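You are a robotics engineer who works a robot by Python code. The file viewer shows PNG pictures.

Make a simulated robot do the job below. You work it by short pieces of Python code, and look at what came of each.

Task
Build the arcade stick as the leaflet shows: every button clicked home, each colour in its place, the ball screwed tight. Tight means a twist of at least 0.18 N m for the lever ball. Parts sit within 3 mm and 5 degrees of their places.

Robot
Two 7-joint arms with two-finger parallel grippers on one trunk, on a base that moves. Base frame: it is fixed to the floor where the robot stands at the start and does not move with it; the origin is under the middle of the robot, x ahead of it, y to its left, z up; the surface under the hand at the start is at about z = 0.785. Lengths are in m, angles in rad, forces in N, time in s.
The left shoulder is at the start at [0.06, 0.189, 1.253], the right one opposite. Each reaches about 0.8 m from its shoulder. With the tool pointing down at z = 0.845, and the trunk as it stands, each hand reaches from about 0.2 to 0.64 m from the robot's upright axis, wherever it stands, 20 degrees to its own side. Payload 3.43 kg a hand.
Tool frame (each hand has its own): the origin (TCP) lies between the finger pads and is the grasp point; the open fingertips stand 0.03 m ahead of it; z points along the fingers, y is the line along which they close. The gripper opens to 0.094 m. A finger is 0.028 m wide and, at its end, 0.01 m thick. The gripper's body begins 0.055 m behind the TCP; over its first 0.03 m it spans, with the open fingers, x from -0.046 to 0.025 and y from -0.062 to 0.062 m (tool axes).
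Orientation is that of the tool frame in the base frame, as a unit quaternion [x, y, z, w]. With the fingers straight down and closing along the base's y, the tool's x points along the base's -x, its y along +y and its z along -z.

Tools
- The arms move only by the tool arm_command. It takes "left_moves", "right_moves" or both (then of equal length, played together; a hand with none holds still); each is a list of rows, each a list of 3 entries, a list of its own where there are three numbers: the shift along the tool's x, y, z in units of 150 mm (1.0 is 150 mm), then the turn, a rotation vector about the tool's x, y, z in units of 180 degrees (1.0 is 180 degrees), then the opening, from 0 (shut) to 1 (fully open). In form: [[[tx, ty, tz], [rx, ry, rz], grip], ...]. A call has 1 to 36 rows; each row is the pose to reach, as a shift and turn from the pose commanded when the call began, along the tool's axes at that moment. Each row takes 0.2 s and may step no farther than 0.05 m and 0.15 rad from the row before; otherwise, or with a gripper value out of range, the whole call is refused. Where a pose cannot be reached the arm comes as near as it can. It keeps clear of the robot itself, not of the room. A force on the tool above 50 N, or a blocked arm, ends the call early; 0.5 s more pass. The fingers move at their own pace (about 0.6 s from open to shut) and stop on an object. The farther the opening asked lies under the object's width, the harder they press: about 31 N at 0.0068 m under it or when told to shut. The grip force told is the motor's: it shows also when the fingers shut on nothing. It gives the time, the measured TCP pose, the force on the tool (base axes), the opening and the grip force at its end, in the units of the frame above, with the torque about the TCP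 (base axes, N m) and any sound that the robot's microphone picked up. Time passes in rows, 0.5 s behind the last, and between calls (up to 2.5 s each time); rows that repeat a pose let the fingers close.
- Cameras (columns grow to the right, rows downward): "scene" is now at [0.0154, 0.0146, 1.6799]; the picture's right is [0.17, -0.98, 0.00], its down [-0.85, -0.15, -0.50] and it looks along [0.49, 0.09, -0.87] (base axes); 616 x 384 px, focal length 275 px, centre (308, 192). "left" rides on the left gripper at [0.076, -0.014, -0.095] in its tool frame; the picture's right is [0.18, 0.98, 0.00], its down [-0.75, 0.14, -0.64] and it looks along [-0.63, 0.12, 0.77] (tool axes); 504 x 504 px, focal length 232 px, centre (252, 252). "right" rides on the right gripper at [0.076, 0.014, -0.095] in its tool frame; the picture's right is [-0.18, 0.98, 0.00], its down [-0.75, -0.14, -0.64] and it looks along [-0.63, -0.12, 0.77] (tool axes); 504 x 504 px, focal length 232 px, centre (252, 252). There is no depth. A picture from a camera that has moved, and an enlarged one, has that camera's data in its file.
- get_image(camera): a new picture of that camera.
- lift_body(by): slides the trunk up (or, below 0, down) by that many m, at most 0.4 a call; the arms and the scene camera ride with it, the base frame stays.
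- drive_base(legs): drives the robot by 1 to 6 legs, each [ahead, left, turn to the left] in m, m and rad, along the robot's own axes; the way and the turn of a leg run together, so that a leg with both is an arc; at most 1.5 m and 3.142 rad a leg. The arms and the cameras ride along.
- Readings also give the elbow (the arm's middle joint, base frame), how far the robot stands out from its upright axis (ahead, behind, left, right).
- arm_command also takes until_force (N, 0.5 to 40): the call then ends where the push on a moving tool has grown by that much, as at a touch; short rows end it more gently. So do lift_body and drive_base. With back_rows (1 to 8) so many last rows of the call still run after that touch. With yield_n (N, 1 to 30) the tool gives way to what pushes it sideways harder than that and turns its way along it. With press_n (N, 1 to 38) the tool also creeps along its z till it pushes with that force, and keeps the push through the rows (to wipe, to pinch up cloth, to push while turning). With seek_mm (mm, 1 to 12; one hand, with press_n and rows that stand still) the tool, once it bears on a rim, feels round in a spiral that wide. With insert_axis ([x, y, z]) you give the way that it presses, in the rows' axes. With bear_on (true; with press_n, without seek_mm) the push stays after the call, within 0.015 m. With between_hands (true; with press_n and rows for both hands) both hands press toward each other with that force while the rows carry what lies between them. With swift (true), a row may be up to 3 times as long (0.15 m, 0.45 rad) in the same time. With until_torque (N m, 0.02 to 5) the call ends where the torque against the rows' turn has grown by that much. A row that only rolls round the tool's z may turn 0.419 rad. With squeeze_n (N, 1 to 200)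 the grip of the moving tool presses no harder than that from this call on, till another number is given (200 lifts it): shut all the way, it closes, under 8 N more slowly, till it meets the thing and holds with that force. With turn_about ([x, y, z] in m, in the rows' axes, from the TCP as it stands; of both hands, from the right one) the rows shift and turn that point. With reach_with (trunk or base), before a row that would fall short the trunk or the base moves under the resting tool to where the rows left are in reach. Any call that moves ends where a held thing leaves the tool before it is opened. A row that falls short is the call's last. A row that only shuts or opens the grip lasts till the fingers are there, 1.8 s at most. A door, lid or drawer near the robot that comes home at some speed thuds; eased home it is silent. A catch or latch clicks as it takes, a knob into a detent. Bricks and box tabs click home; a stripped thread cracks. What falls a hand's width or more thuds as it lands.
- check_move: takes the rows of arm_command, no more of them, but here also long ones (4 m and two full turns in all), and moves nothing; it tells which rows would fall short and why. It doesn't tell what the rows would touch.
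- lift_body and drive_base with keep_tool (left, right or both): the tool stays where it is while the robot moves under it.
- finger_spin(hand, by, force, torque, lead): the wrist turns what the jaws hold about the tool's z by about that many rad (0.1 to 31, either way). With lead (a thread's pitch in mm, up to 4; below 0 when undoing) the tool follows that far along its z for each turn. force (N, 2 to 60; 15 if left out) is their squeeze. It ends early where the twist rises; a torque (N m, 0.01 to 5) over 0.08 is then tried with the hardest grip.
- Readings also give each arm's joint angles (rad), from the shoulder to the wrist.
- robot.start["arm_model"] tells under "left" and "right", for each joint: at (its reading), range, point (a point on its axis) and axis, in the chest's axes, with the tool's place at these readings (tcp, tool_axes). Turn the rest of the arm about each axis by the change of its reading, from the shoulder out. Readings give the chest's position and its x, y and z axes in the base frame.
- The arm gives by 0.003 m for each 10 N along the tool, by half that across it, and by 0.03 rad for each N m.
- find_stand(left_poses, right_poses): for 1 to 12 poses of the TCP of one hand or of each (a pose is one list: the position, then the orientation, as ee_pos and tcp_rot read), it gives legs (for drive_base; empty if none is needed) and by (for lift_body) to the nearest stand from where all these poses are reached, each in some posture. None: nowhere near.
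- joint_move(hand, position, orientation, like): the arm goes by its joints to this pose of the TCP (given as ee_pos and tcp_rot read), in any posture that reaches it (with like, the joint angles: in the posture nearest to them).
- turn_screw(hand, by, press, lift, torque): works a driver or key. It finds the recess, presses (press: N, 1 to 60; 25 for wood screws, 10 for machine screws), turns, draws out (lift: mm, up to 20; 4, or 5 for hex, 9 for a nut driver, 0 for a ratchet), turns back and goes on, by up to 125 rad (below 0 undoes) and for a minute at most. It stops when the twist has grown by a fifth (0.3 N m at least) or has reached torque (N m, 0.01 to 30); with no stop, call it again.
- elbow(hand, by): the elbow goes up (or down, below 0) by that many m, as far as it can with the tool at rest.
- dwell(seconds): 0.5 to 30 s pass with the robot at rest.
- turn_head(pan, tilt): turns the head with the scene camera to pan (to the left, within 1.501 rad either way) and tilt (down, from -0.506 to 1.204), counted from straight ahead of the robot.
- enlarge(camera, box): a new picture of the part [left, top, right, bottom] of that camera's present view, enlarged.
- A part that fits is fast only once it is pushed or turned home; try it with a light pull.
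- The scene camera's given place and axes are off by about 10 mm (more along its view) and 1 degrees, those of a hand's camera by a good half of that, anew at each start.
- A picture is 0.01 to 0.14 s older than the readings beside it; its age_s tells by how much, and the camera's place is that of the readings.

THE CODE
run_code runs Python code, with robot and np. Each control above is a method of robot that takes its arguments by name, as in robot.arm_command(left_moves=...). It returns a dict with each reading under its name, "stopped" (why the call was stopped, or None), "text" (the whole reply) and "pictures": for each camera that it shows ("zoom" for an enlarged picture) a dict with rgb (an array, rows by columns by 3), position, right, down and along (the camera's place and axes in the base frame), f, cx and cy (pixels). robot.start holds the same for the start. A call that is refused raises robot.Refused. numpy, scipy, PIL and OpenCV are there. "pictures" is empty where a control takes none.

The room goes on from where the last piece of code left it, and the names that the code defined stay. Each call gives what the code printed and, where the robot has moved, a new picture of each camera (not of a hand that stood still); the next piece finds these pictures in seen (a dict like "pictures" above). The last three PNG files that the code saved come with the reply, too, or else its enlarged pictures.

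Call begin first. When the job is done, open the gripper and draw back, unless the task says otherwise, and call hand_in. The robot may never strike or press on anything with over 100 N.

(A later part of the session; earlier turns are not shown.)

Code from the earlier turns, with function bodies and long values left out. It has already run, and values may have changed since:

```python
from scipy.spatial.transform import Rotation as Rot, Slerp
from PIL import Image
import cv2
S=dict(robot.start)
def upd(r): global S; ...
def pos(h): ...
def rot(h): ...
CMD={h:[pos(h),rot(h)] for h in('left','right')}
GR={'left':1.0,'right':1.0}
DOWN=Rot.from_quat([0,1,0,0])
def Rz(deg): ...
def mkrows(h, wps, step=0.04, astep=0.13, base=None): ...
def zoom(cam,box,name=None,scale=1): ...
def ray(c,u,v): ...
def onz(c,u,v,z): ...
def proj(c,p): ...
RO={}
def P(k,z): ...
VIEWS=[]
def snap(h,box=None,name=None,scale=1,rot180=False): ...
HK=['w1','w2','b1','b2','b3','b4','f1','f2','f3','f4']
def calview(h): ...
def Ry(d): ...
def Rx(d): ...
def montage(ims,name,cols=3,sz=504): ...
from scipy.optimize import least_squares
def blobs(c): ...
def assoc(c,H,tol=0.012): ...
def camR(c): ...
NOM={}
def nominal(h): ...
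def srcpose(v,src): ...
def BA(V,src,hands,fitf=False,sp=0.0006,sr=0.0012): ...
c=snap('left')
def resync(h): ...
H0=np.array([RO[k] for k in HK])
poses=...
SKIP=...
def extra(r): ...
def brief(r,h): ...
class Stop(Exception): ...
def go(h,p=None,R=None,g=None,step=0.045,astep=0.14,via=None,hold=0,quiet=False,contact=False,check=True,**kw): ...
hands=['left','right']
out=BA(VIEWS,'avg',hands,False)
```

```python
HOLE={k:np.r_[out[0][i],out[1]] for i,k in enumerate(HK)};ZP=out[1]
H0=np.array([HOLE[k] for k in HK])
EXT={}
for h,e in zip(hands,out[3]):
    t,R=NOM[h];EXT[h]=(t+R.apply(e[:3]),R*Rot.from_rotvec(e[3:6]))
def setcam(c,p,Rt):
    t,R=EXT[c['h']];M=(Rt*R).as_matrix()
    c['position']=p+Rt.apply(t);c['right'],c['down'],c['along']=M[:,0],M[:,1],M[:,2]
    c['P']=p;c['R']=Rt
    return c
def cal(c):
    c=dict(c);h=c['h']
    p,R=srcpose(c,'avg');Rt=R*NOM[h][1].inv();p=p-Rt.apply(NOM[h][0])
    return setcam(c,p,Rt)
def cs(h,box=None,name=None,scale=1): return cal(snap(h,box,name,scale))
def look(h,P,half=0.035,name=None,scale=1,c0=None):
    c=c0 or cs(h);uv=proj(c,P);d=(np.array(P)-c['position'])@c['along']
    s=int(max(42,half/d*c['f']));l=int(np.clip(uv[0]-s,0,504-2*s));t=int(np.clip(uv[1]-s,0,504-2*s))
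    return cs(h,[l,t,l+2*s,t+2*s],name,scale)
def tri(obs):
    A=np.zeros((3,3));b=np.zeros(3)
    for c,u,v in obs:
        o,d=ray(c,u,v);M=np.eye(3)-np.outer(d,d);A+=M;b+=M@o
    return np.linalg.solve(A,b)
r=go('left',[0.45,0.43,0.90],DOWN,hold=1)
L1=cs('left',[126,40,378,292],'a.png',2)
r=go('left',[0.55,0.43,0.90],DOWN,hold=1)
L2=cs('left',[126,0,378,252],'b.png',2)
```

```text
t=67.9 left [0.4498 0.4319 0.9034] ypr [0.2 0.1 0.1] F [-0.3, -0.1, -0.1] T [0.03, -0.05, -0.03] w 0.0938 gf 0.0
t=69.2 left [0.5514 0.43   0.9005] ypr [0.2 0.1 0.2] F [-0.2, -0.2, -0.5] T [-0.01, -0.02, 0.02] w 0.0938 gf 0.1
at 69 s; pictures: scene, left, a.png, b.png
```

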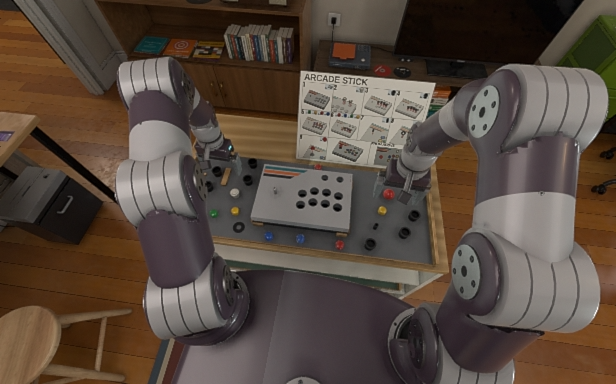

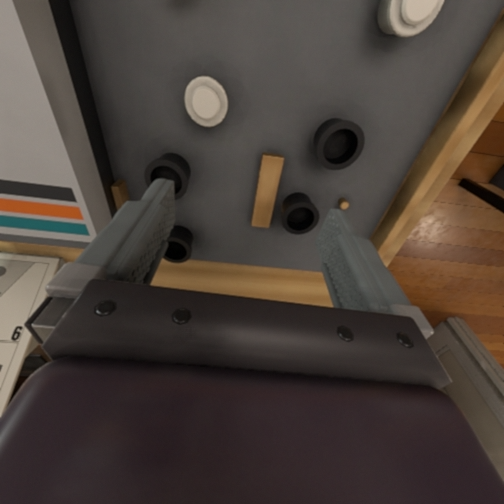

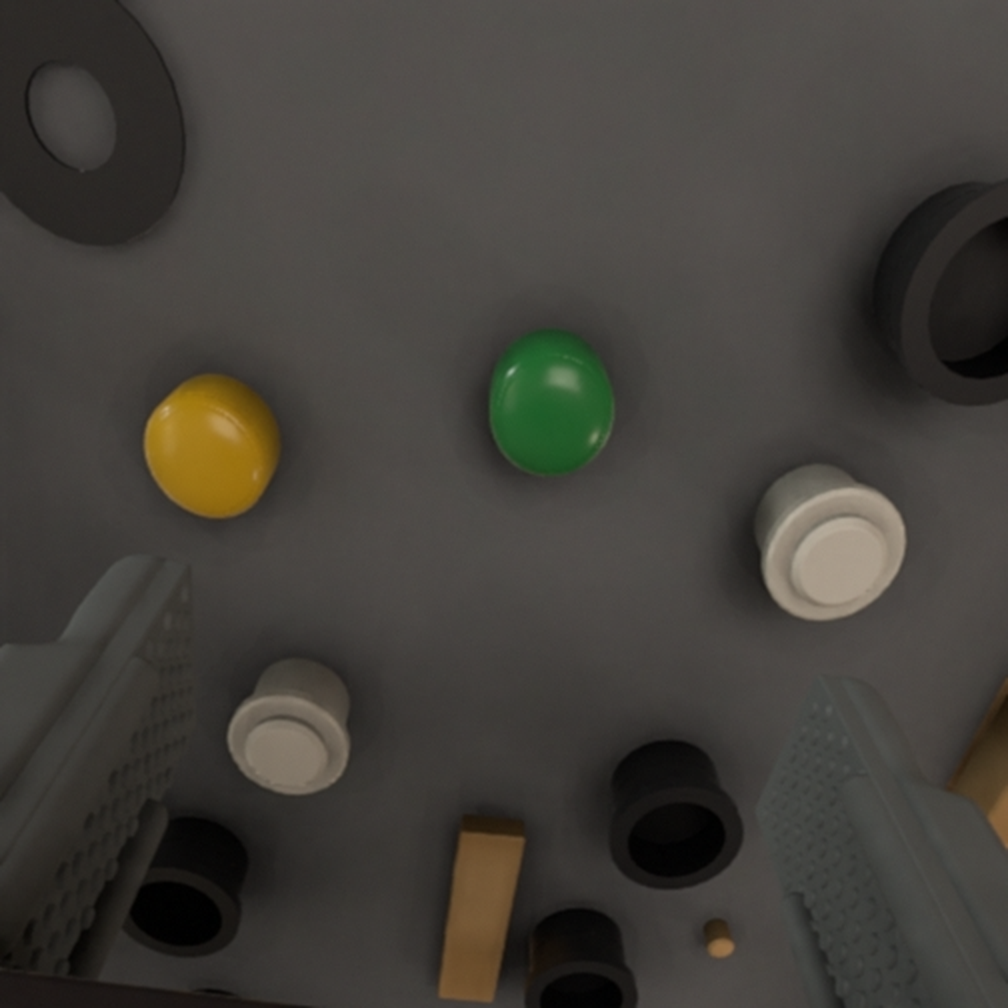

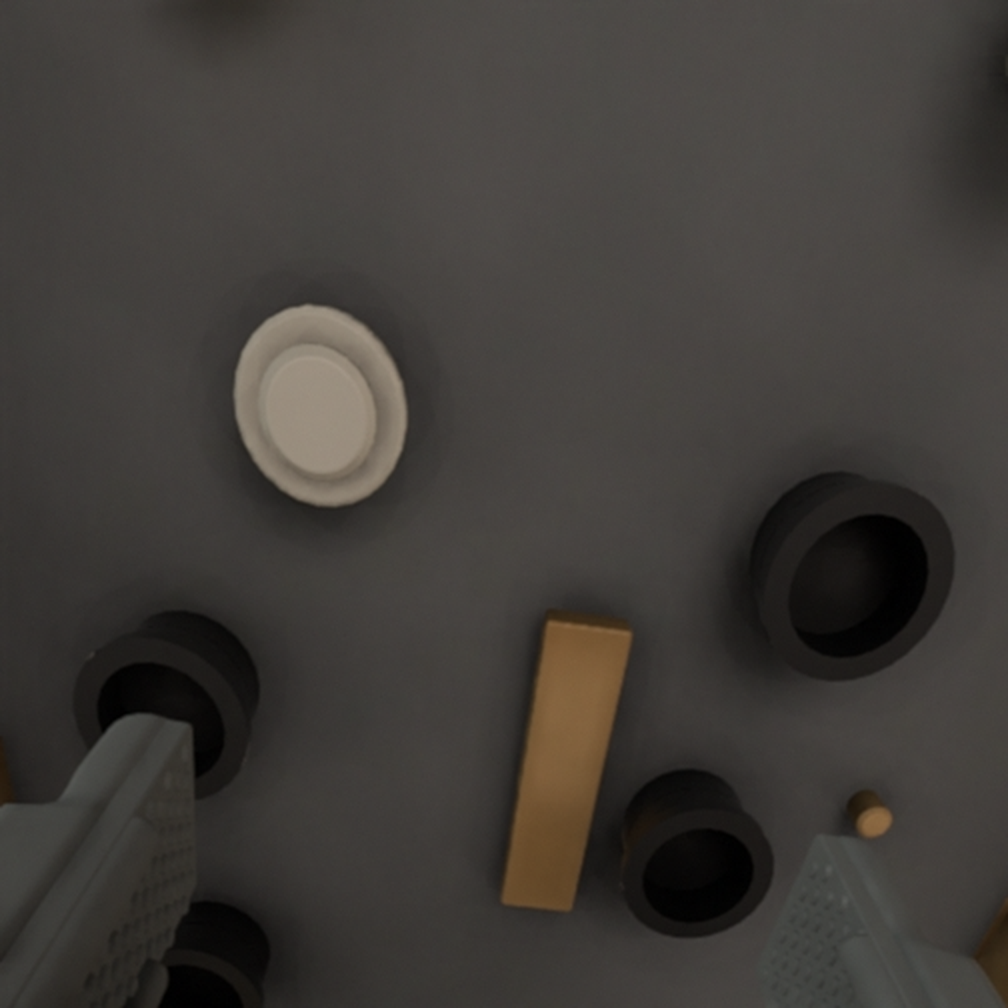

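```python
def t2(a,b): return np.round(tri([(L1,a[0]/2,a[1]/2),(L2,b[0]/2,b[1]/2)]),4)
print('W2 top',t2((285,753),(317,415)))
print('W2 flange',t2((288,745),(320,406)))
print('H2 top',t2((675,838),(857,580)))
print('peg',t2((720,945),(873,820)))
print('wood',t2((460,830),(546,621)),t2((524,837),(631,630)),t2((441,997),(502,904)))
print('wood bottom',t2((463,816),(549,611)))
def circ(c,pts,z,s=2):
    w=np.array([onz(c,u/s,v/s,z) for u,v in pts])[:,:2]
    A=np.c_[2*w,np.ones(len(w))];x=np.linalg.lstsq(A,(w**2).sum(1),rcond=None)[0]
    return np.round(x[:2],4),round(2*np.sqrt(x[2]+x[0]**2+x[1]**2),4)
print('W2 flange',circ(L2,[(310,305),(235,390),(330,506),(407,415)],0.815))
print('W2 plunger',circ(L2,[(312,355),(263,410),(322,474),(372,420)],0.818))
print('H2 outer',circ(L2,[(880,481),(954,560),(836,680),(757,600)],0.815))
print('H2 inner',circ(L2,[(875,514),(928,565),(838,657),(789,605)],0.815))
print('W2 base',circ(L1,[(258,682),(300,658),(349,700),(335,672)],0.785))
print('H2 base',circ(L1,[(613,778),(665,741),(715,768),(635,750)],0.785))
print('washer',circ(L1,[(185,140),(105,245),(0,190),(120,2),(160,220)],0.787),circ(L1,[(28,100),(60,62),(117,130),(85,170)],0.787))
print('G1',circ(L1,[(490,410),(552,355),(614,410),(550,475)],0.80))
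```

```text
W2 top [0.5047 0.3903 0.8186]
W2 flange [0.5037 0.3905 0.8167]
H2 top [0.5115 0.4875 0.8197]
peg [0.5646 0.5218 0.8007]
wood [0.5349 0.436  0.8002] [0.5329 0.4535 0.8015] [0.6039 0.4405 0.8013]
wood bottom [0.5346 0.4367 0.7942]
W2 flange (array([0.5046, 0.3905]), np.float64(0.0282))
W2 plunger (array([0.505 , 0.3903]), np.float64(0.0171))
H2 outer (array([0.5137, 0.489 ]), np.float64(0.0351))
H2 inner (array([0.5139, 0.4898]), np.float64(0.0251))
W2 base (array([0.5105, 0.3895]), np.float64(0.0245))
H2 base (array([0.5197, 0.4923]), np.float64(0.0299))
washer (array([0.3951, 0.3427]), np.float64(0.0397)) (array([0.3954, 0.343 ]), np.float64(0.0153))
G1 (array([0.4253, 0.4375]), np.float64(0.024))
at 69 s; pictures: none, as the robot has not moved
```

```python
r=go('left',[0.472,0.44,0.88],DOWN,g=0.0,hold=3)
r=go('left',[0.472,0.44,0.835],DOWN,hold=1)
r=go('left',[0.472,0.44,0.812],DOWN,step=0.0015,until_force=3)
c=cs('left');print(c['P'])
L3=c
a=look('left',[0.5046,0.3905,0.807],0.025,'a.png',2,c);b=look('left',[0.512,0.488,0.807],0.025,'b.png',2,c)
r=go('left',[0.472,0.44,0.88],DOWN,hold=1)
```

```text
t=70.6 left [0.47   0.4411 0.8801] ypr [ 0.  -0.2 -0. ] F [0.2, -0.1, -0.9] T [-0.01, 0.01, 0.0] w 0.0001 gf 24.4
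t=72.2 left [0.4739 0.4395 0.8361] ypr [ 0.1 -0.2  0. ] F [-0.5, 0.1, 0.3] T [0.05, -0.01, -0.02] w 0.0001 gf 24.8
t=74.7 left [0.4718 0.4381 0.8255] ypr [ 0.  -0.2 -0. ] F [0.1, -0.7, 2.5] T [-0.05, 0.0, -0.03] w 0.0001 gf 23.9
  >> stopped in row 10 (left hand): the force on the tool changed by as much as was asked; the commanded pose now lies on the row's line, as far along as the tool got
[0.47137558 0.43841941 0.82513224]
t=75.7 left [0.4723 0.4397 0.8792] ypr [ 0.1  0.1 -0.1] F [0.6, 0.5, 0.0] T [0.0, -0.02, 0.02] w 0.0001 gf 24.5
at 76 s; pictures: scene, left, a.png, b.png
```

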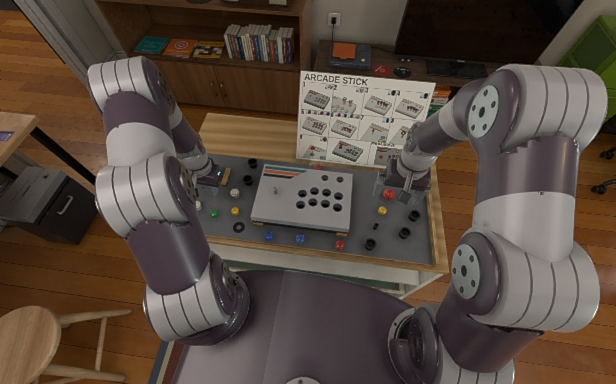

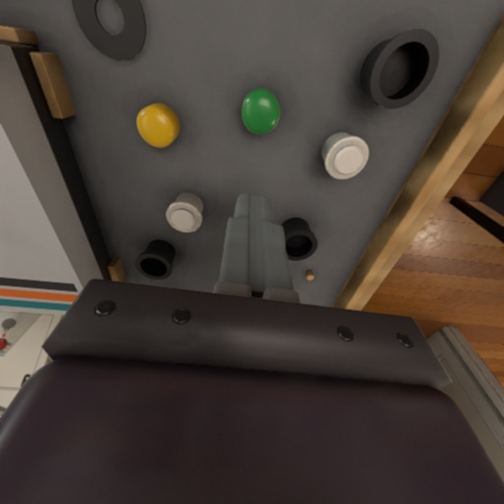

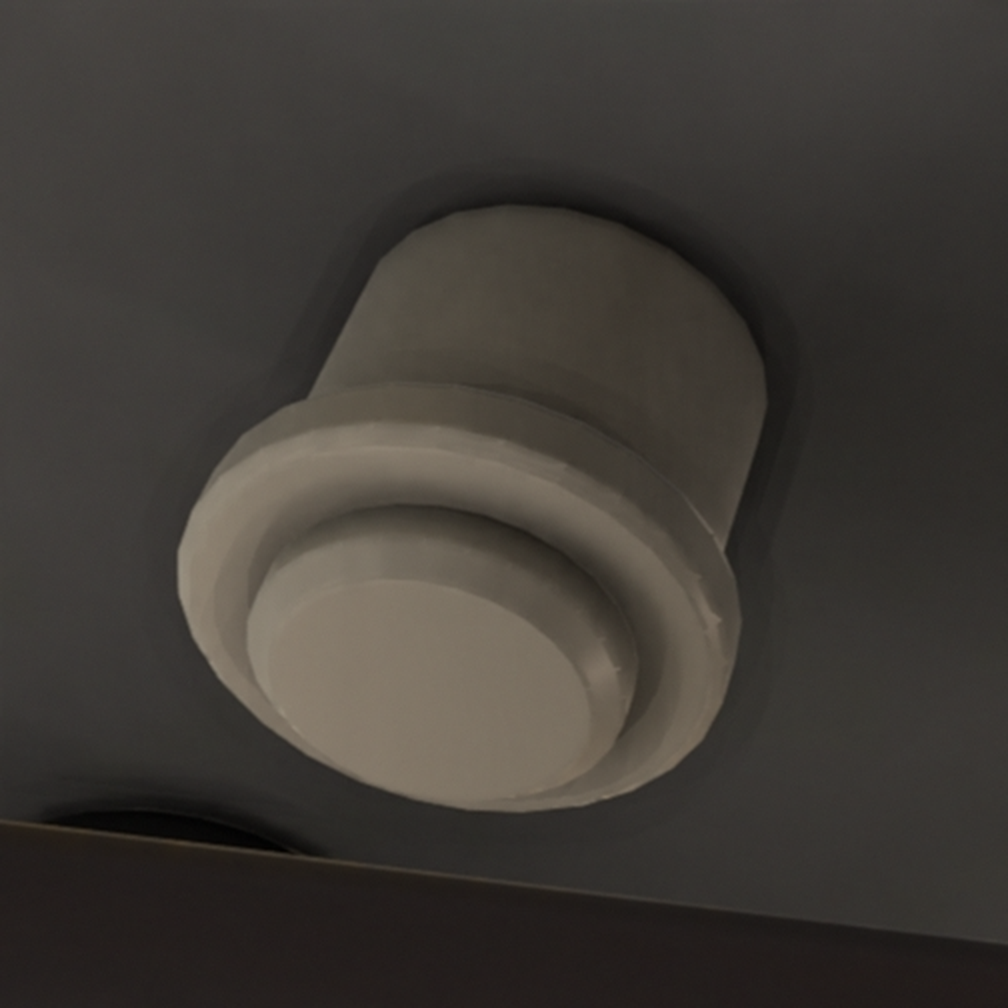

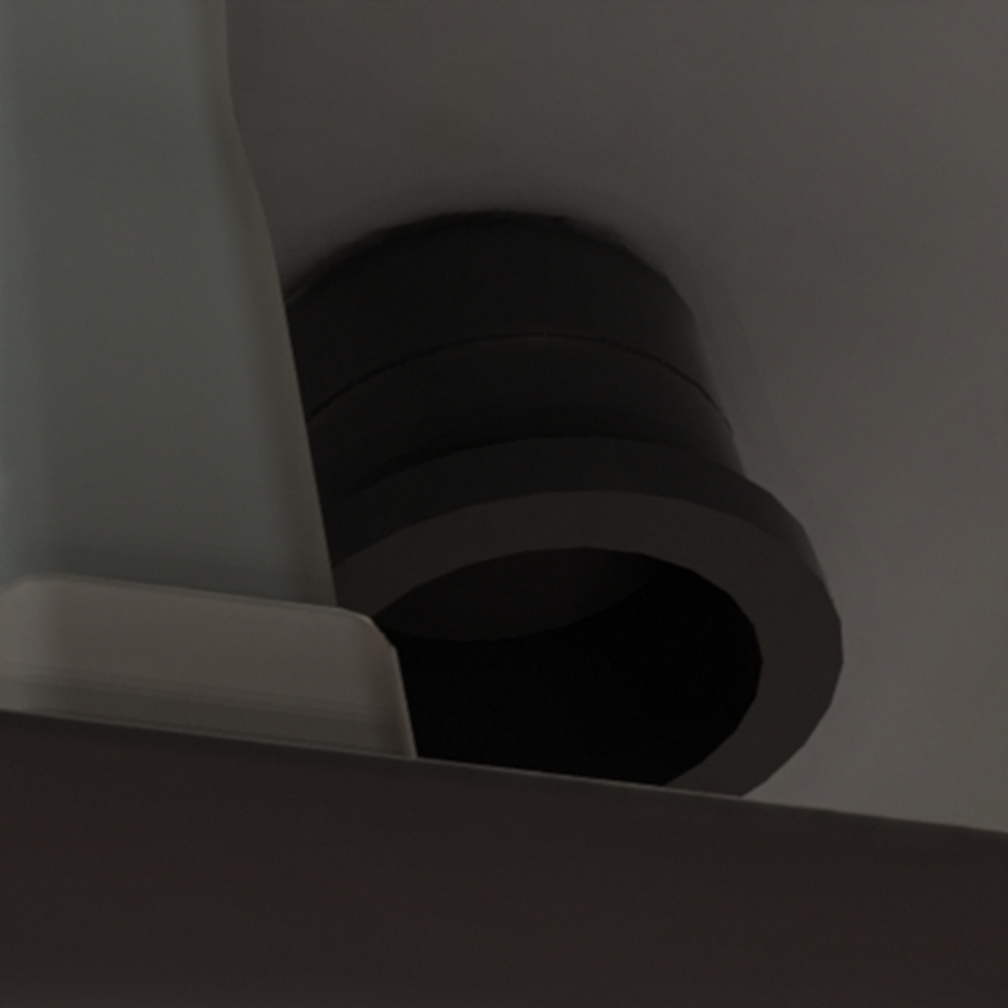

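```python
ZM=0.794;TIP=0.031
def fitrev(circles,xy0,zfix={}):
    # circles: dict name-> (z0, r0, [(cam,pts,scale)])
    names=list(circles)
    def res(x):
        o=[]
        for i,n in enumerate(names):
            z,r=x[2+2*i],x[3+2*i]
            for c,pts,s in circles[n][2]:
                w=np.array([onz(c,u/s,v/s,z) for u,v in pts])
                o+=list(np.linalg.norm(w[:,:2]-x[:2],axis=1)-r)
            if n in zfix:o.append((z-zfix[n])*3)
        return np.array(o)*1000
    x0=np.r_[xy0,np.ravel([circles[n][:2] for n in names])]
    s=least_squares(res,x0,x_scale=0.001)
    print('xy',np.round(s.x[:2],4),'rms',round(s.fun.std(),2))
    for i,n in enumerate(names): print(' ',n,'z',round(s.x[2+2*i],4),'h',round(s.x[2+2*i]-ZM,4),'dia',round(2*s.x[3+2*i],4))
    return s.x
fitrev({'base':(ZM,.012,[(a,[(382,260),(450,215),(505,205),(570,209),(690,265),(745,322),(765,375)],2)]),
'flbot':(.813,.014,[(a,[(245,435),(305,400),(400,381),(500,392),(600,432),(700,515),(735,580)],2)]),
'fltop':(.816,.014,[(a,[(180,560),(230,470),(380,425),(560,470),(715,620),(700,740),(610,797),(520,812),(230,690)],2),(L2,[(310,305),(235,390),(330,506),(407,415)],2)]),
'top':(.819,.008,[(a,[(268,660),(300,605),(400,579),(520,615),(590,700),(560,780),(480,800)],2),(L2,[(312,355),(263,410),(322,474),(372,420)],2)])},[.505,.39],{'base':ZM})
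fitrev({'base':(ZM,.015,[(b,[(290,303),(350,255),(420,222),(490,211),(560,218),(630,248),(680,295)],2)]),
'line':(.805,.015,[(b,[(310,415),(400,362),(530,334),(640,353),(715,408)],2)]),
'flbot':(.815,.017,[(b,[(350,492),(450,452),(570,435),(680,450),(770,492)],2)]),
'fltop':(.819,.017,[(b,[(335,570),(450,512),(590,490),(720,515),(810,575),(843,655),(800,745)],2),(L2,[(880,481),(954,560),(836,680),(757,600)],2)]),
'inner':(.819,.0125,[(b,[(375,615),(470,565),(580,547),(690,570),(760,660),(720,745)],2),(L2,[(875,514),(928,565),(838,657),(789,605)],2)]),
'floor':(.805,.0125,[(b,[(400,632),(470,640),(540,632),(600,610),(660,565)],2)])},[.512,.488],{'base':ZM})
```

```text
xy [0.5045 0.3904] rms 0.22
  base z 0.794 h 0.0 dia 0.0222
  flbot z 0.8134 h 0.0194 dia 0.0277
  fltop z 0.8168 h 0.0228 dia 0.0277
  top z 0.8214 h 0.0274 dia 0.0163
xy [0.5129 0.4878] rms 0.25
  base z 0.7941 h 0.0001 dia 0.0273
  line z 0.8056 h 0.0116 dia 0.0289
  flbot z 0.8157 h 0.0217 dia 0.0336
  fltop z 0.8198 h 0.0258 dia 0.0337
  inner z 0.8198 h 0.0258 dia 0.0245
  floor z 0.8067 h 0.0127 dia 0.0232
at 76 s; pictures: none, as the robot has not moved
```

```python
MOD={'W':dict(parts=[[(0.001,0.0113),(0.0195,0.0116)],[(0.0196,0.014),(0.0228,0.0138)],[(0.0228,0.0088),(0.0265,0.0082)]],top=[]),
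     'H':dict(parts=[[(0.0217,0.0169),(0.0258,0.0169)]],hide=[[(0.0,0.0143),(0.022,0.0145)]],top=[(0.0258,0.0123)]),
     'C':dict(parts=[[(0.0,0.012),(0.015,0.012)]],top=[])}
def ring(P,z,r,n=72,ax=None):
    th=np.linspace(0,2*np.pi,n,endpoint=False)
    q=np.stack([r*np.cos(th),r*np.sin(th),z+0*th],1)
    return np.array(P)+(q if ax is None else ax.apply(q))
def outline(c,P,m):
    hs=[]
    for part in m['parts']+m.get('hide',[]):
        uv=np.concatenate([proj(c,ring(P,z,r)) for z,r in part]).astype(np.float32)
        hs.append(cv2.convexHull(uv)[:,0,:])
    pts=[];nrm=[]
    def add(poly,others):
        poly=np.r_[poly,poly[:1]];cen=poly.mean(0)
        seg=np.diff(poly,axis=0);L=np.linalg.norm(seg,axis=1);cum=np.r_[0,np.cumsum(L)]
        for s in np.linspace(0,cum[-1],80,endpoint=False):
            i=min(np.searchsorted(cum,s,'right')-1,len(L)-1);p=poly[i]+seg[i]*(s-cum[i])/L[i]
            n=np.array([seg[i][1],-seg[i][0]])/L[i]
            if n@(p-cen)<0:n=-n
            if any(cv2.pointPolygonTest(o,(float(p[0]),float(p[1])),True)>-1 for o in others): continue
            pts.append(p);nrm.append(n)
    for i in range(len(m['parts'])): add(hs[i],[o for j,o in enumerate(hs) if j!=i])
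    for z,r in m['top']: add(proj(c,ring(P,z,r)),[])
    return np.array(pts),np.array(nrm)
def fitpart(c,P,m,rng=0.005,dz=False):
    im=cv2.GaussianBlur(np.sqrt(c['rgb'].astype(np.float32)+4),(0,0),1.5)
    gx=cv2.Sobel(im,cv2.CV_32F,1,0)/8;gy=cv2.Sobel(im,cv2.CV_32F,0,1)/8
    P=np.array(P,float)
    for R_,st in((rng,0.0003),(0.0006,0.0001)):
        pts,nrm=outline(c,P,m)
        J=[outline_shift(c,P,m,pts,k) for k in range(2)]
        best=(-1,None);g=np.arange(-R_,R_+1e-9,st)
        D=np.array(np.meshgrid(g,g)).reshape(2,-1).T
        q=pts[None]+D[:,0,None,None]*J[0][None]+D[:,1,None,None]*J[1][None]-0.5
        mx=q[...,0].astype(np.float32);my=q[...,1].astype(np.float32)
        e=cv2.remap(gx,mx,my,cv2.INTER_LINEAR)*nrm[None,:,0,None]+cv2.remap(gy,mx,my,cv2.INTER_LINEAR)*nrm[None,:,1,None]
        sc=np.sqrt(np.linalg.norm(e,axis=2)).mean(1)
        P[:2]+=D[sc.argmax()]
    return P,sc.max()
def outline_shift(c,P,m,pts,k):
    z=P[2]+max(z for p in m['parts'] for z,r in p)*0.8
    w=np.array([onz(c,u,v,z) for u,v in pts]);d=np.zeros(3);d[k]=1e-4
    return (proj(c,w+d)-proj(c,w))/1e-4
def overlay(c,items,sz=504):
    s=sz/c['rgb'].shape[0]
    im=cv2.resize((255*(c['rgb']/255.)**0.7).astype(np.uint8),None,fx=s,fy=s,interpolation=cv2.INTER_CUBIC)
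    for P,m in items:
        for p in outline(c,P,m)[0]: cv2.circle(im,(int(p[0]*s),int(p[1]*s)),1,(255,0,255),-1)
    return im
PART={k:np.r_[RO[k][:2]+[0.008,-0.001],ZM] for k in RO if k[0] in 'HWGYBR' and len(k)==2}
PART['W2'][:2]=[0.5045,0.3904];PART['H2'][:2]=[0.5129,0.4878]
r=go('left',[0.5045,0.3904,0.89],DOWN,g=0.5,hold=2)
c=look('left',PART['W2']+[0,0,0.015],0.03)
P,s=fitpart(c,PART['W2'],MOD['W']);print(P,s)
Image.fromarray(overlay(c,[(P,MOD['W'])],800)).save('a.png')
```

```text
t=76.7 left [0.5057 0.3894 0.8905] ypr [ 0.2 -0.1  0.1] F [-0.1, -0.2, 0.3] T [-0.01, 0.01, -0.02] w 0.0468 gf 0.1
[0.5054 0.3904 0.794 ] 1.04155
at 77 s; pictures: scene, left, a.png
```

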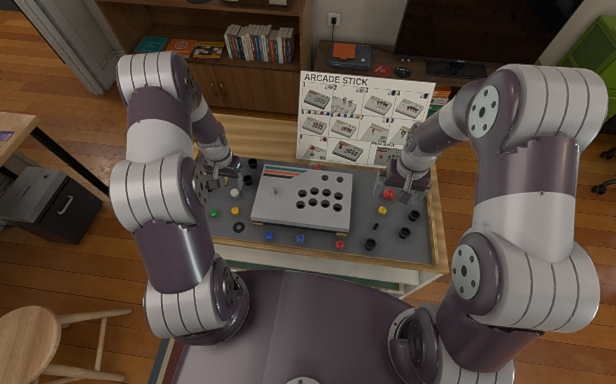

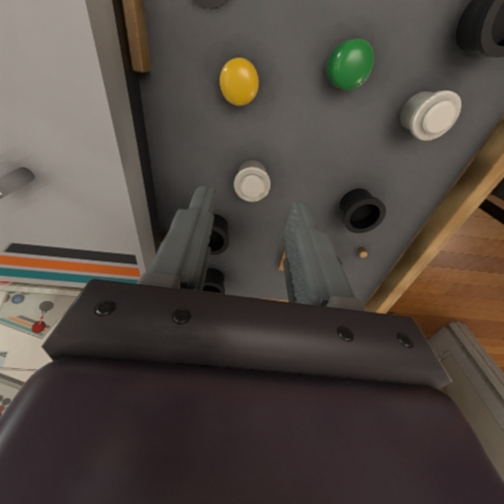

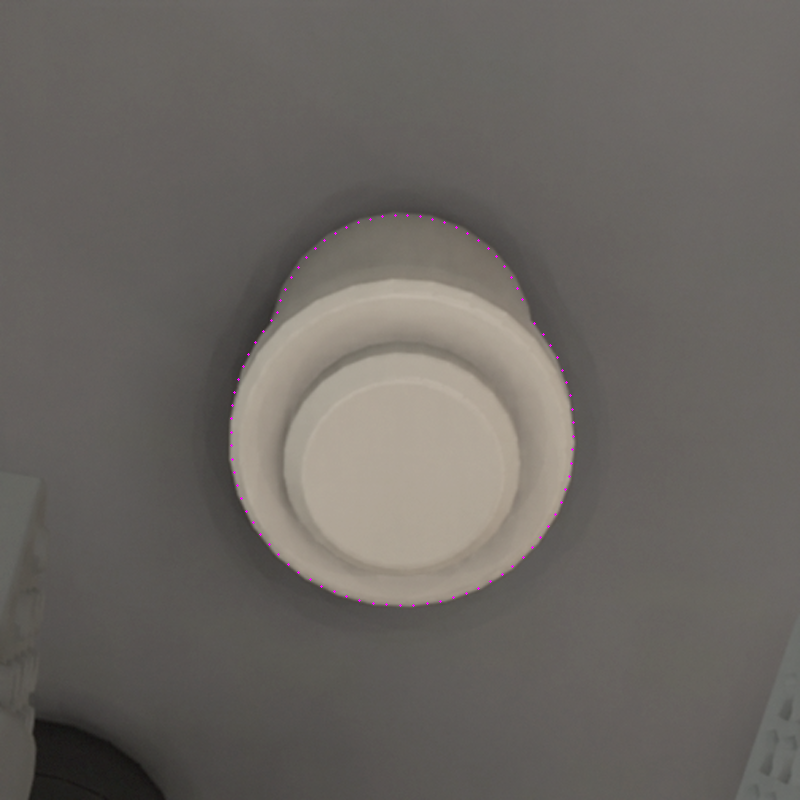

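```python
PART['W2']=P
r=go('left',[P[0],P[1],0.86],DOWN,hold=1)
r=go('left',[P[0],P[1],0.840],DOWN,step=0.01,hold=1)
c=look('left',P+[0,0,0.015],0.035)
P2,s=fitpart(c,P,MOD['W']);print(P2,s,'rel',P2-c['P'])
im1=overlay(c,[(P2,MOD['W'])],600)
r=go('left',g=0.0,hold=4,squeeze_n=25)
c=look('left',P+[0,0,0.015],0.035)
P3,s=fitpart(c,P,MOD['W']);print(P3,s,'rel',P3-c['P'])
montage([im1,overlay(c,[(P3,MOD['W'])],600)],'a.png',2,600)
```

```text
t=77.5 left [0.5058 0.39   0.861 ] ypr [ 0.2 -0.2  0. ] F [0.1, -0.1, 0.9] T [-0.02, 0.02, -0.04] w 0.0468 gf 0.0
t=78.5 left [0.5047 0.3908 0.8414] ypr [ 0.2 -0.1  0. ] F [0.1, 0.5, -0.2] T [0.01, -0.01, 0.0] w 0.0468 gf 0.0
[0.5044 0.3912 0.794 ] 0.8939689 rel [-4.70650164e-04  7.25593492e-05 -4.68544548e-02]
t=80.3 left [0.5044 0.3913 0.8416] ypr [ 0.1  0.1 -0.1] F [0.6, -0.3, 2.4] T [0.01, 0.01, -0.01] w 0.0264 gf 23.6
[0.5046 0.3906 0.794 ] 0.6624541 rel [-0.00050981 -0.0004889  -0.04690127]
at 80 s; pictures: scene, left, a.png
```

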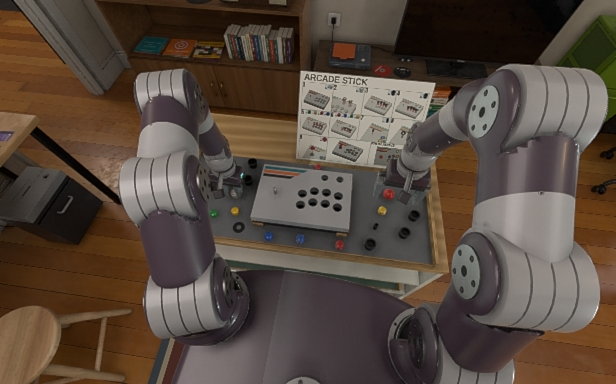

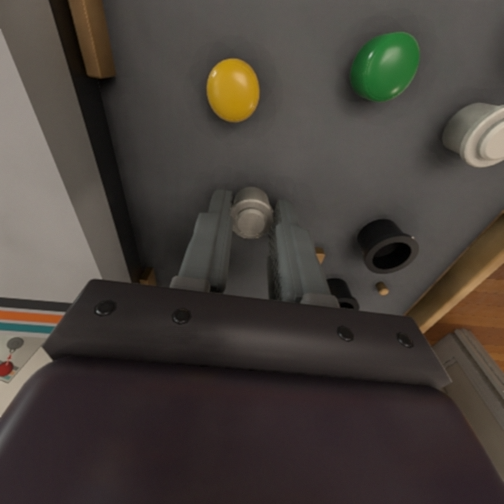

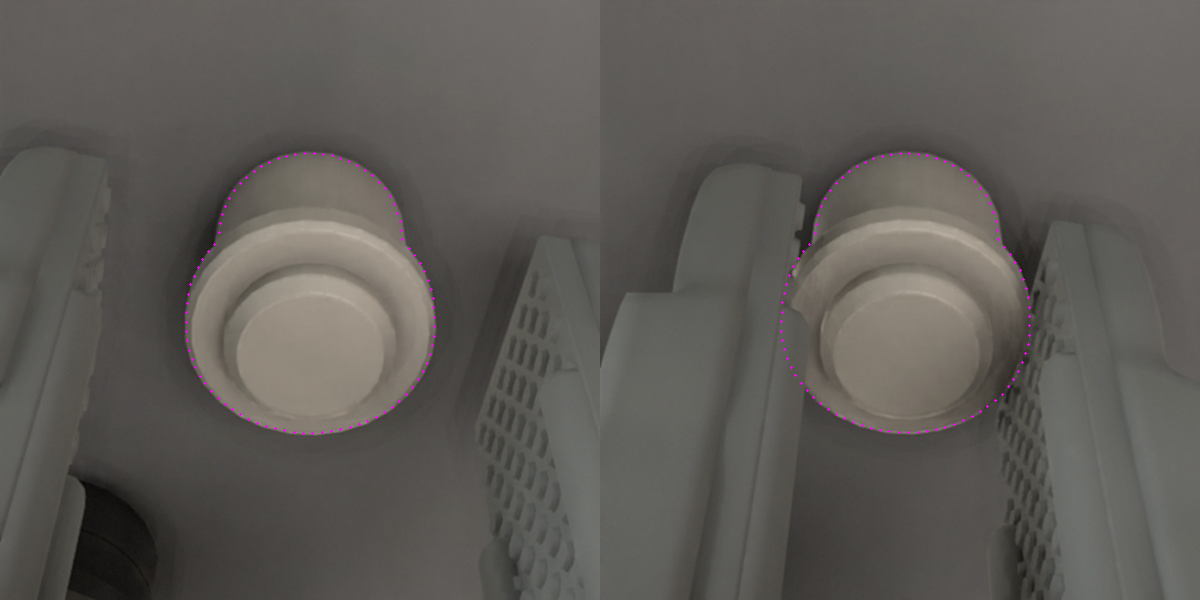

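```python
REL=c['R'].inv().apply(P3-c['P']);print(REL)
r=go('left',[P[0],P[1],0.96],DOWN)
T=HOLE['w2']
r=go('left',[T[0],T[1],0.925],DOWN,via=[[T[0]-0.02,T[1]+0.03,0.96]],hold=2)
c=look('left',T+[0,0,0.015],0.045)
MOD['hw']=dict(parts=[[(0,0.0119)]],top=[]);MOD['hb']=dict(parts=[[(0,0.0149)]],top=[])
Ph,s=fitpart(c,T,MOD['hw'],0.003);print('hole',Ph-T,s)
Pp,s=fitpart(c,c['P']+c['R'].apply(REL),MOD['W'],0.003);print('part',c['R'].inv().apply(Pp-c['P']),s)
print('offset',Ph-Pp)
Image.fromarray(overlay(c,[(Ph,MOD['hw']),(Pp,MOD['W'])],800)).save('a.png')
```

```text
[ 0.000461   -0.00039522  0.04690266]
t=81.4 left [0.5041 0.3916 0.9578] ypr [ 0.2  0.1 -0.1] F [0.7, 0.4, -0.1] T [0.0, 0.01, -0.03] w 0.0264 gf 23.4
t=84.7 left [0.5987 0.0544 0.9252] ypr [-0.3  0.  -0.1] F [-0.4, 0.2, -0.6] T [-0.01, -0.02, 0.02] w 0.0264 gf 23.4
hole [-0.0007  0.0008  0.    ] 0.9091288
part [ 0.00076099 -0.000397    0.04690309] 0.7670628
offset [ 0.00288315  0.00010549 -0.03222738]
at 85 s; pictures: scene, left, a.png
```

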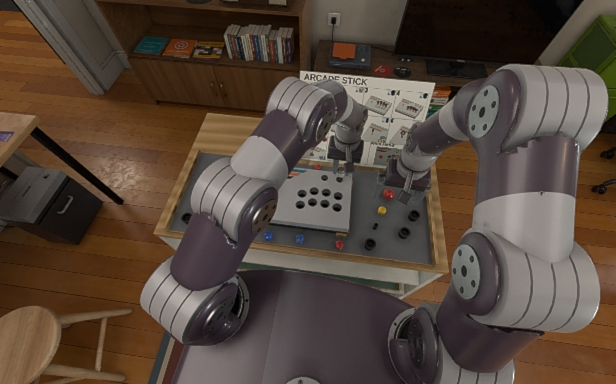

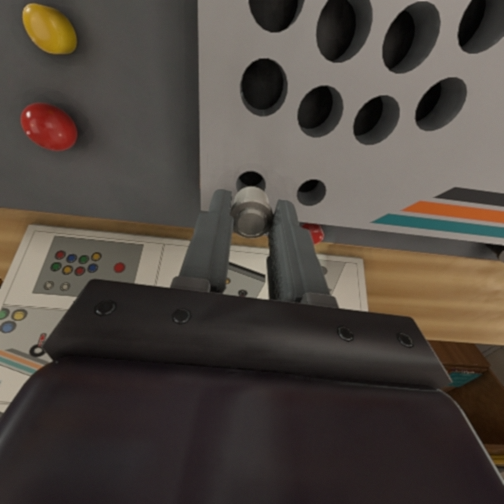

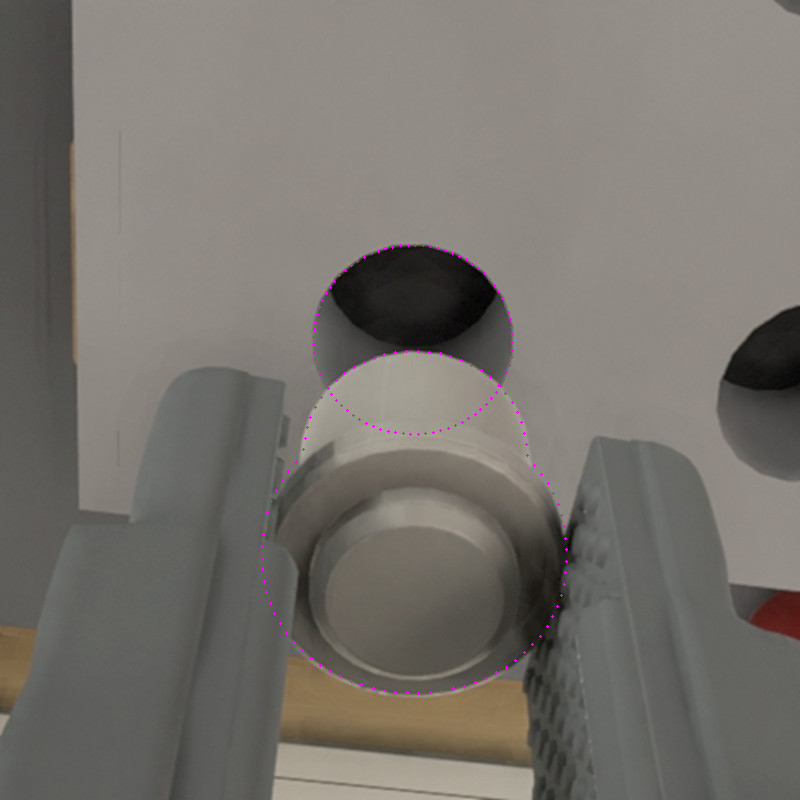

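```python
REL=c['R'].inv().apply(Pp-c['P'])
def aim(T,REL,R,dz): return np.r_[T[:2],T[2]+dz]-R.apply(REL)
r=go('left',aim(T,REL,DOWN,0.005),DOWN,step=0.01,hold=2)
c=look('left',T+[0,0,0.01],0.035)
Ph,s=fitpart(c,T,MOD['hw'],0.002);Pp=c['P']+c['R'].apply(REL)
print('by readings',T-Pp,'by picture',Ph-Pp,s)
im1=overlay(c,[(Ph,MOD['hw']),(Pp,MOD['W'])],600)
r=go('left',aim(T,REL,DOWN,-0.013),DOWN,step=0.002,until_force=4)
c=look('left',T+[0,0,0.01],0.035);Pp=c['P']+c['R'].apply(REL);print(Pp-T)
montage([im1,overlay(c,[(Pp,MOD['W'])],600)],'a.png',2,600)
```

```text
t=86.0 left [0.603  0.0544 0.8962] ypr [-0.3  0.  -0.1] F [-1.2, 0.7, -0.4] T [0.0, 0.01, -0.06] w 0.0264 gf 23.3
by readings [-0.00077941 -0.0009801  -0.00444557] by picture [-0.00157941 -0.0003801  -0.00444557] 0.7879723
t=87.6 left [0.6036 0.0544 0.892 ] ypr [-0.3  0.1 -0.1] F [-0.6, -0.8, 0.6] T [0.01, 0.01, -0.03] w 0.0264 gf 24.0
  >> stopped in row 5 (left hand): the force on the tool changed by as much as was asked; the commanded pose now lies on the row's line, as far along as the tool got
[ 0.00107788  0.00062586 -0.00119744]
at 88 s; pictures: scene, left, a.png
```

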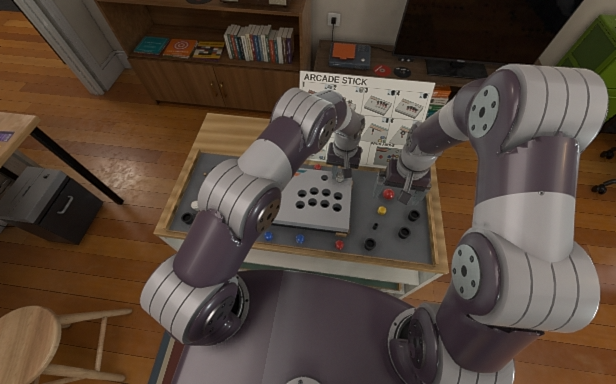

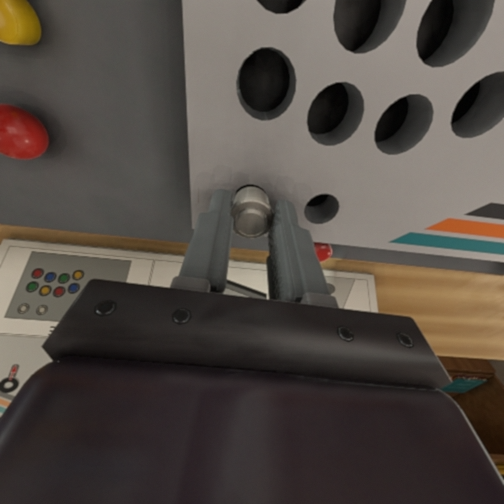

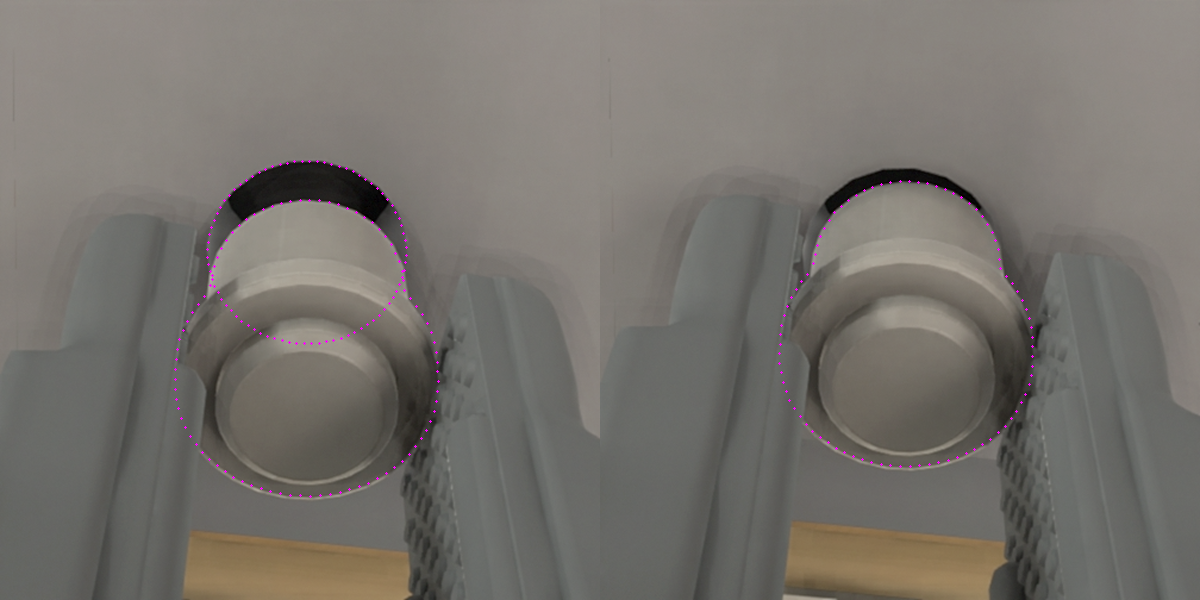

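```python
r=go('left',CMD['left'][0]+[-0.0014,-0.0005,0.002],hold=1,contact=True)
c=look('left',T+[0,0,0.01],0.035);Ph,s=fitpart(c,T,MOD['hw'],0.002);Pp=c['P']+c['R'].apply(REL);print(Pp-T,Pp-Ph)
im1=overlay(c,[(Pp,MOD['W'])],600)
r=go('left',hold=9,press_n=10,seek_mm=3)
c=look('left',T+[0,0,0.01],0.035);Pp=c['P']+c['R'].apply(REL);print(Pp-T)
montage([im1,overlay(c,[(Pp,MOD['W'])],600)],'a.png',2,600)
```

```text
t=88.3 left [0.6024 0.0529 0.8948] ypr [-0.3  0.  -0.1] F [0.3, -0.7, 0.2] T [-0.02, 0.01, 0.04] w 0.0264 gf 24.3
[ 0.00027898 -0.00026353  0.00161781] [-0.00172102 -0.00036353  0.00161781]
t=95.6 left [0.6029 0.0512 0.8774] ypr [0.9 0.5 0.7] F [-1.6, 3.7, 2.9] T [0.06, 0.0, -0.07] w 0.0265 gf 23.8
  >> the left tool went since the first touch: [0.0009, -0.0021, 0.0003] | stopped in row 10 (left hand): it sank and bears again, or is held from two sides; the commanded pose is now the measured one
[ 0.00109958 -0.00208709 -0.01533635]
at 96 s; pictures: scene, left, a.png
```

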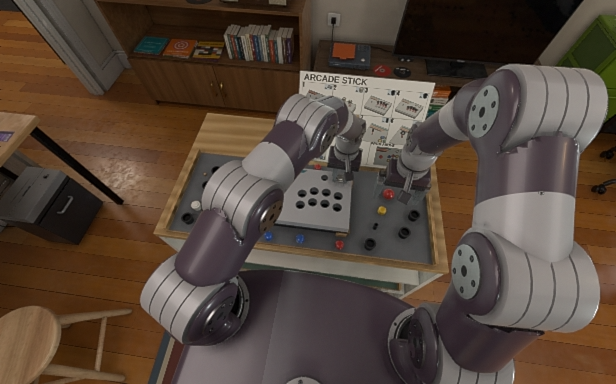

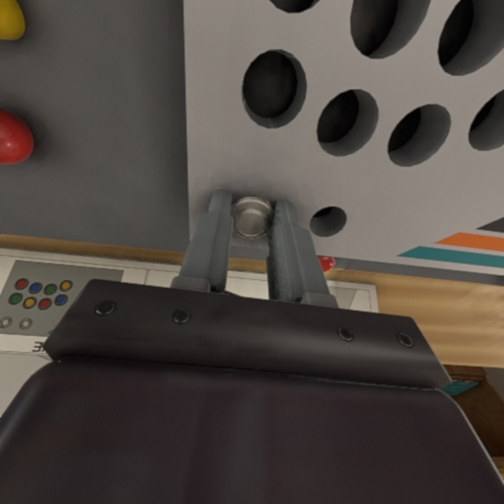

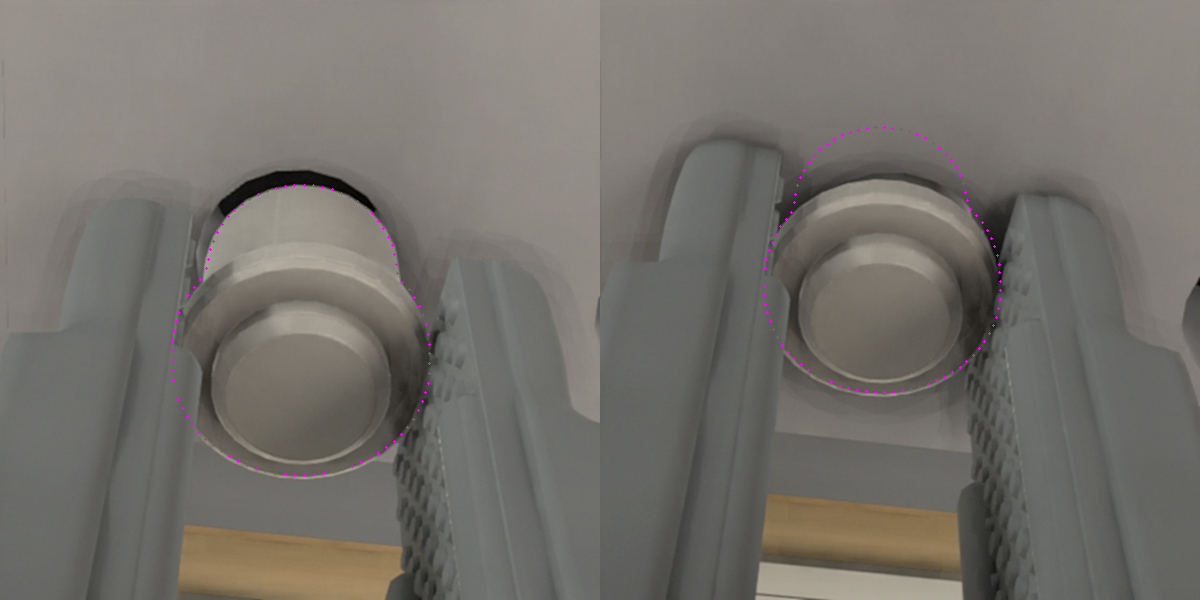

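```python
r=go('left',g=0.42,hold=2,contact=True)
r=go('left',[T[0],T[1],0.91],DOWN,hold=1)
c=look('left',T+[0,0,0.005],0.03)
im1=overlay(c,[(T-[0,0,0.0196],MOD['W'])],600)
r=go('left',[T[0],T[1],0.895],DOWN,g=0.0,hold=3)
r=go('left',[T[0],T[1],0.876],DOWN,step=0.001,until_force=25)
print(r['text'])
c=look('left',T+[0,0,0.005],0.03);print(c['P'][2]-TIP-ZP)
montage([im1,overlay(c,[(T-[0,0,0.0196],MOD['W'])],600)],'a.png',2,600)
```

```text
t=97.4 left [0.6024 0.0509 0.8776] ypr [0.9 0.6 0.7] F [-0.1, 0.6, -0.2] T [0.02, -0.02, 0.0] w 0.0392 gf 0.1
t=98.3 left [0.6012 0.053  0.9074] ypr [ 0.   0.  -0.2] F [0.9, -0.7, -1.0] T [-0.03, 0.0, 0.02] w 0.0392 gf 0.1
t=99.6 left [0.6018 0.0531 0.8962] ypr [-0.1 -0.1 -0. ] F [-0.2, -0.2, -0.5] T [0.0, -0.01, -0.03] w 0.0 gf 24.0
t=104.0 left [0.6018 0.0532 0.8855] ypr [ 0.   0.2 -0. ] F [-6.8, 0.2, 11.7] T [-0.02, 0.13, -0.01] w 0.0 gf 24.3
  >> heard: snap
time: 104.0
left_ee_pos: [0.6018, 0.0532, 0.8855]
left_tcp_rot: [0.0, 1.0, 0.0, -0.002]
left_ft_force: [-6.8, 0.2, 11.7]
left_wrist_torque: [-0.02, 0.13, -0.01]
left_width: 0.0
left_grip_force: 24.3
left_joint angles: [-0.398, 1.052, 0.223, 1.143, 0.002, 0.724, 0.394]
left_elbow: [0.411, 0.1333, 1.2669]
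right_ee_pos: [0.4984, -0.1002, 0.9852]
right_tcp_rot: [0.001, 1.0, -0.001, -0.001]
right_ft_force: [-0.2, 0.1, 0.1]
right_wrist_torque: [0.02, -0.04, 0.01]
right_width: 0.0939
right_grip_force: 0.1
right_joint angles: [-0.082, 0.379, 0.45, 1.791, -0.005, 0.524, 0.093]
right_elbow: [0.3322, -0.111, 1.4034]
left joints allow a turn about the tool's z of: [3.316, -2.618]
trunk travel left (down, up): [-0.747, 0.243]
robot x, y, heading: [0.0749, 0.0635, 0.006]
stands out: [0.578, 0.261, 0.274, 0.26]
chest position: [0.0754, 0.0592, 1.1781]
chest axes: [[1.0, 0.001, -0.0004], [-0.001, 1.0, 0.0005], [0.0004, -0.0005, 1.0]]
head pan, tilt: [0.175, 1.049]
heard: snap
0.008424899407907471
at 104 s; pictures: scene, left, a.png
```

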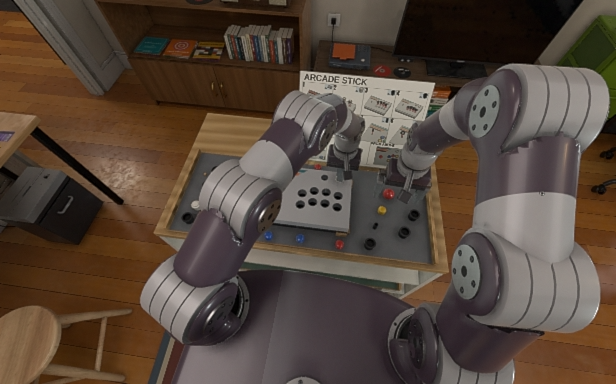

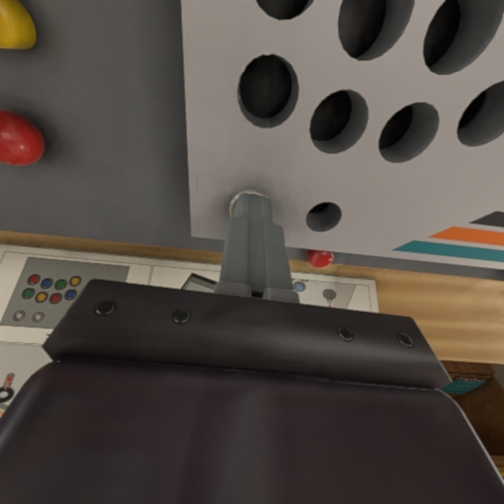

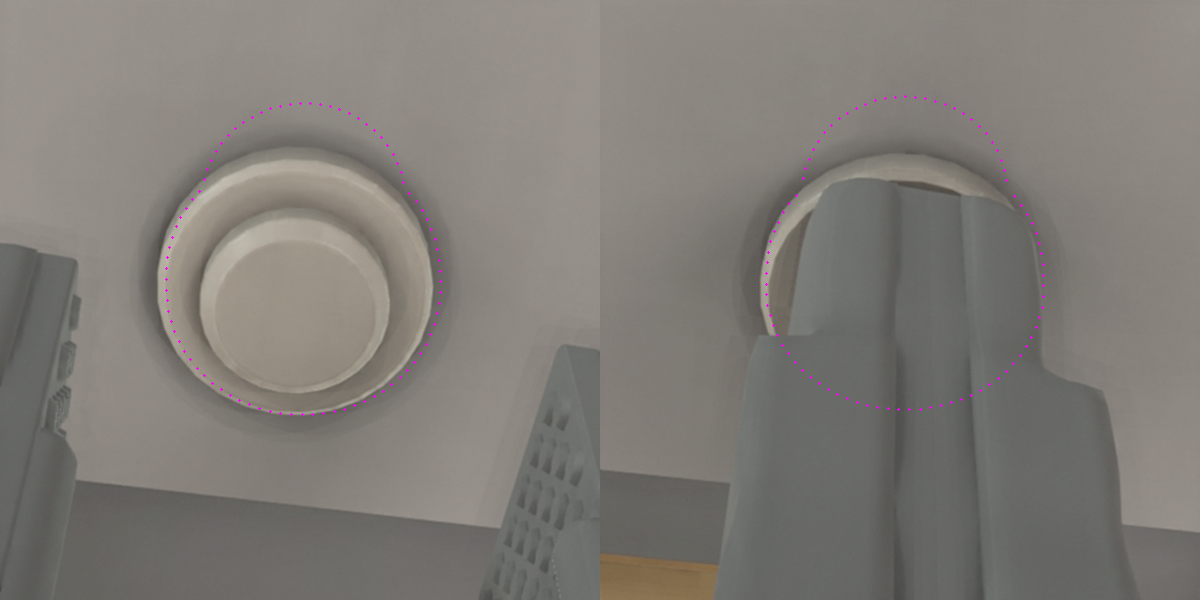

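```python
CMD['left']=[np.array([T[0],T[1],0.876]),DOWN]
r=go('left',[T[0]-0.01,T[1],0.93],DOWN,g=0.5,via=[[T[0],T[1],0.90]],hold=1)
c=look('left',T+[0,0,0.005],0.03);ims=[overlay(c,[])]
def yawR(y): return Rz(y)*DOWN
def travel(h,p,R=None,g=None,zs=0.95):
    p=np.array(p,float);p0,R0=CMD[h];R=R0 if R is None else R
    via=[]
    if p0[2]<zs-0.005: via.append((np.r_[p0[:2],zs],R0))
    via.append((np.r_[p[:2],max(zs,p[2])],R))
    return go(h,p,R,g,via=via,hold=2,quiet=True)
def pick(h,k,typ,yaw=0,grip_h=0.015,open_=0.5,sq=25,ims=None,rng=0.006,hover=0.89):
    R=yawR(yaw);P=PART[k]
    travel(h,[P[0],P[1],hover],R,open_)
    c=look(h,P+[0,0,0.015],0.035)
    P1,s=fitpart(c,P,MOD[typ],rng);print(k,'seen',np.round(P1,4),'moved',np.round(P1-P,4),'score',round(float(s),2))
    ims.append(overlay(c,[(P1,MOD[typ])]))
    PART[k]=P1
    return P1,s
def grab(h,k,typ,grip_h=0.015,sq=25,ims=None,lift=0.90):
    P=PART[k];R=CMD[h][1]
    yaw=(R*DOWN.inv()).as_euler('zyx',degrees=True)[0];R=yawR(round(yaw))
    zg=ZM+grip_h+TIP
    go(h,[P[0],P[1],zg+0.02],R,hold=1,quiet=True)
    r=go(h,[P[0],P[1],zg],R,step=0.005,hold=1,until_force=6,quiet=True)
    if r['stopped']: raise Stop('touched on the way down')
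    c=look(h,P+[0,0,0.015],0.035)
    P2,s=fitpart(c,P,MOD[typ],0.003);rel=c['R'].inv().apply(P2-c['P']);print('before grip rel',np.round(rel,4),round(float(s),2))
    r=go(h,g=0.0,hold=3,squeeze_n=sq,contact=True)
    c=look(h,P+[0,0,0.015],0.035)
    P3,s=fitpart(c,c['P']+c['R'].apply([rel[0],0,rel[2]]),MOD[typ],0.0015);rel3=c['R'].inv().apply(P3-c['P']);print('gripped rel',np.round(rel3,4),round(float(s),2))
    ims.append(overlay(c,[(P3,MOD[typ])]))
    r=go(h,[P[0],P[1],lift],R,step=0.025,quiet=True)
    print('w',S[h+'_width'])
    return rel3
P1,s=pick('left','W1','W',ims=ims)
montage(ims,'a.png',2)
```

```text
t=105.2 left [0.5917 0.0535 0.9308] ypr [-0.   0.1  0.1] F [-0.1, 0.0, -0.3] T [0.05, -0.03, 0.02] w 0.0469 gf 0.1
W1 seen [0.438  0.4983 0.794 ] moved [0.0042 0.0012 0.    ] score 1.02
at 109 s; pictures: scene, left, a.png
```

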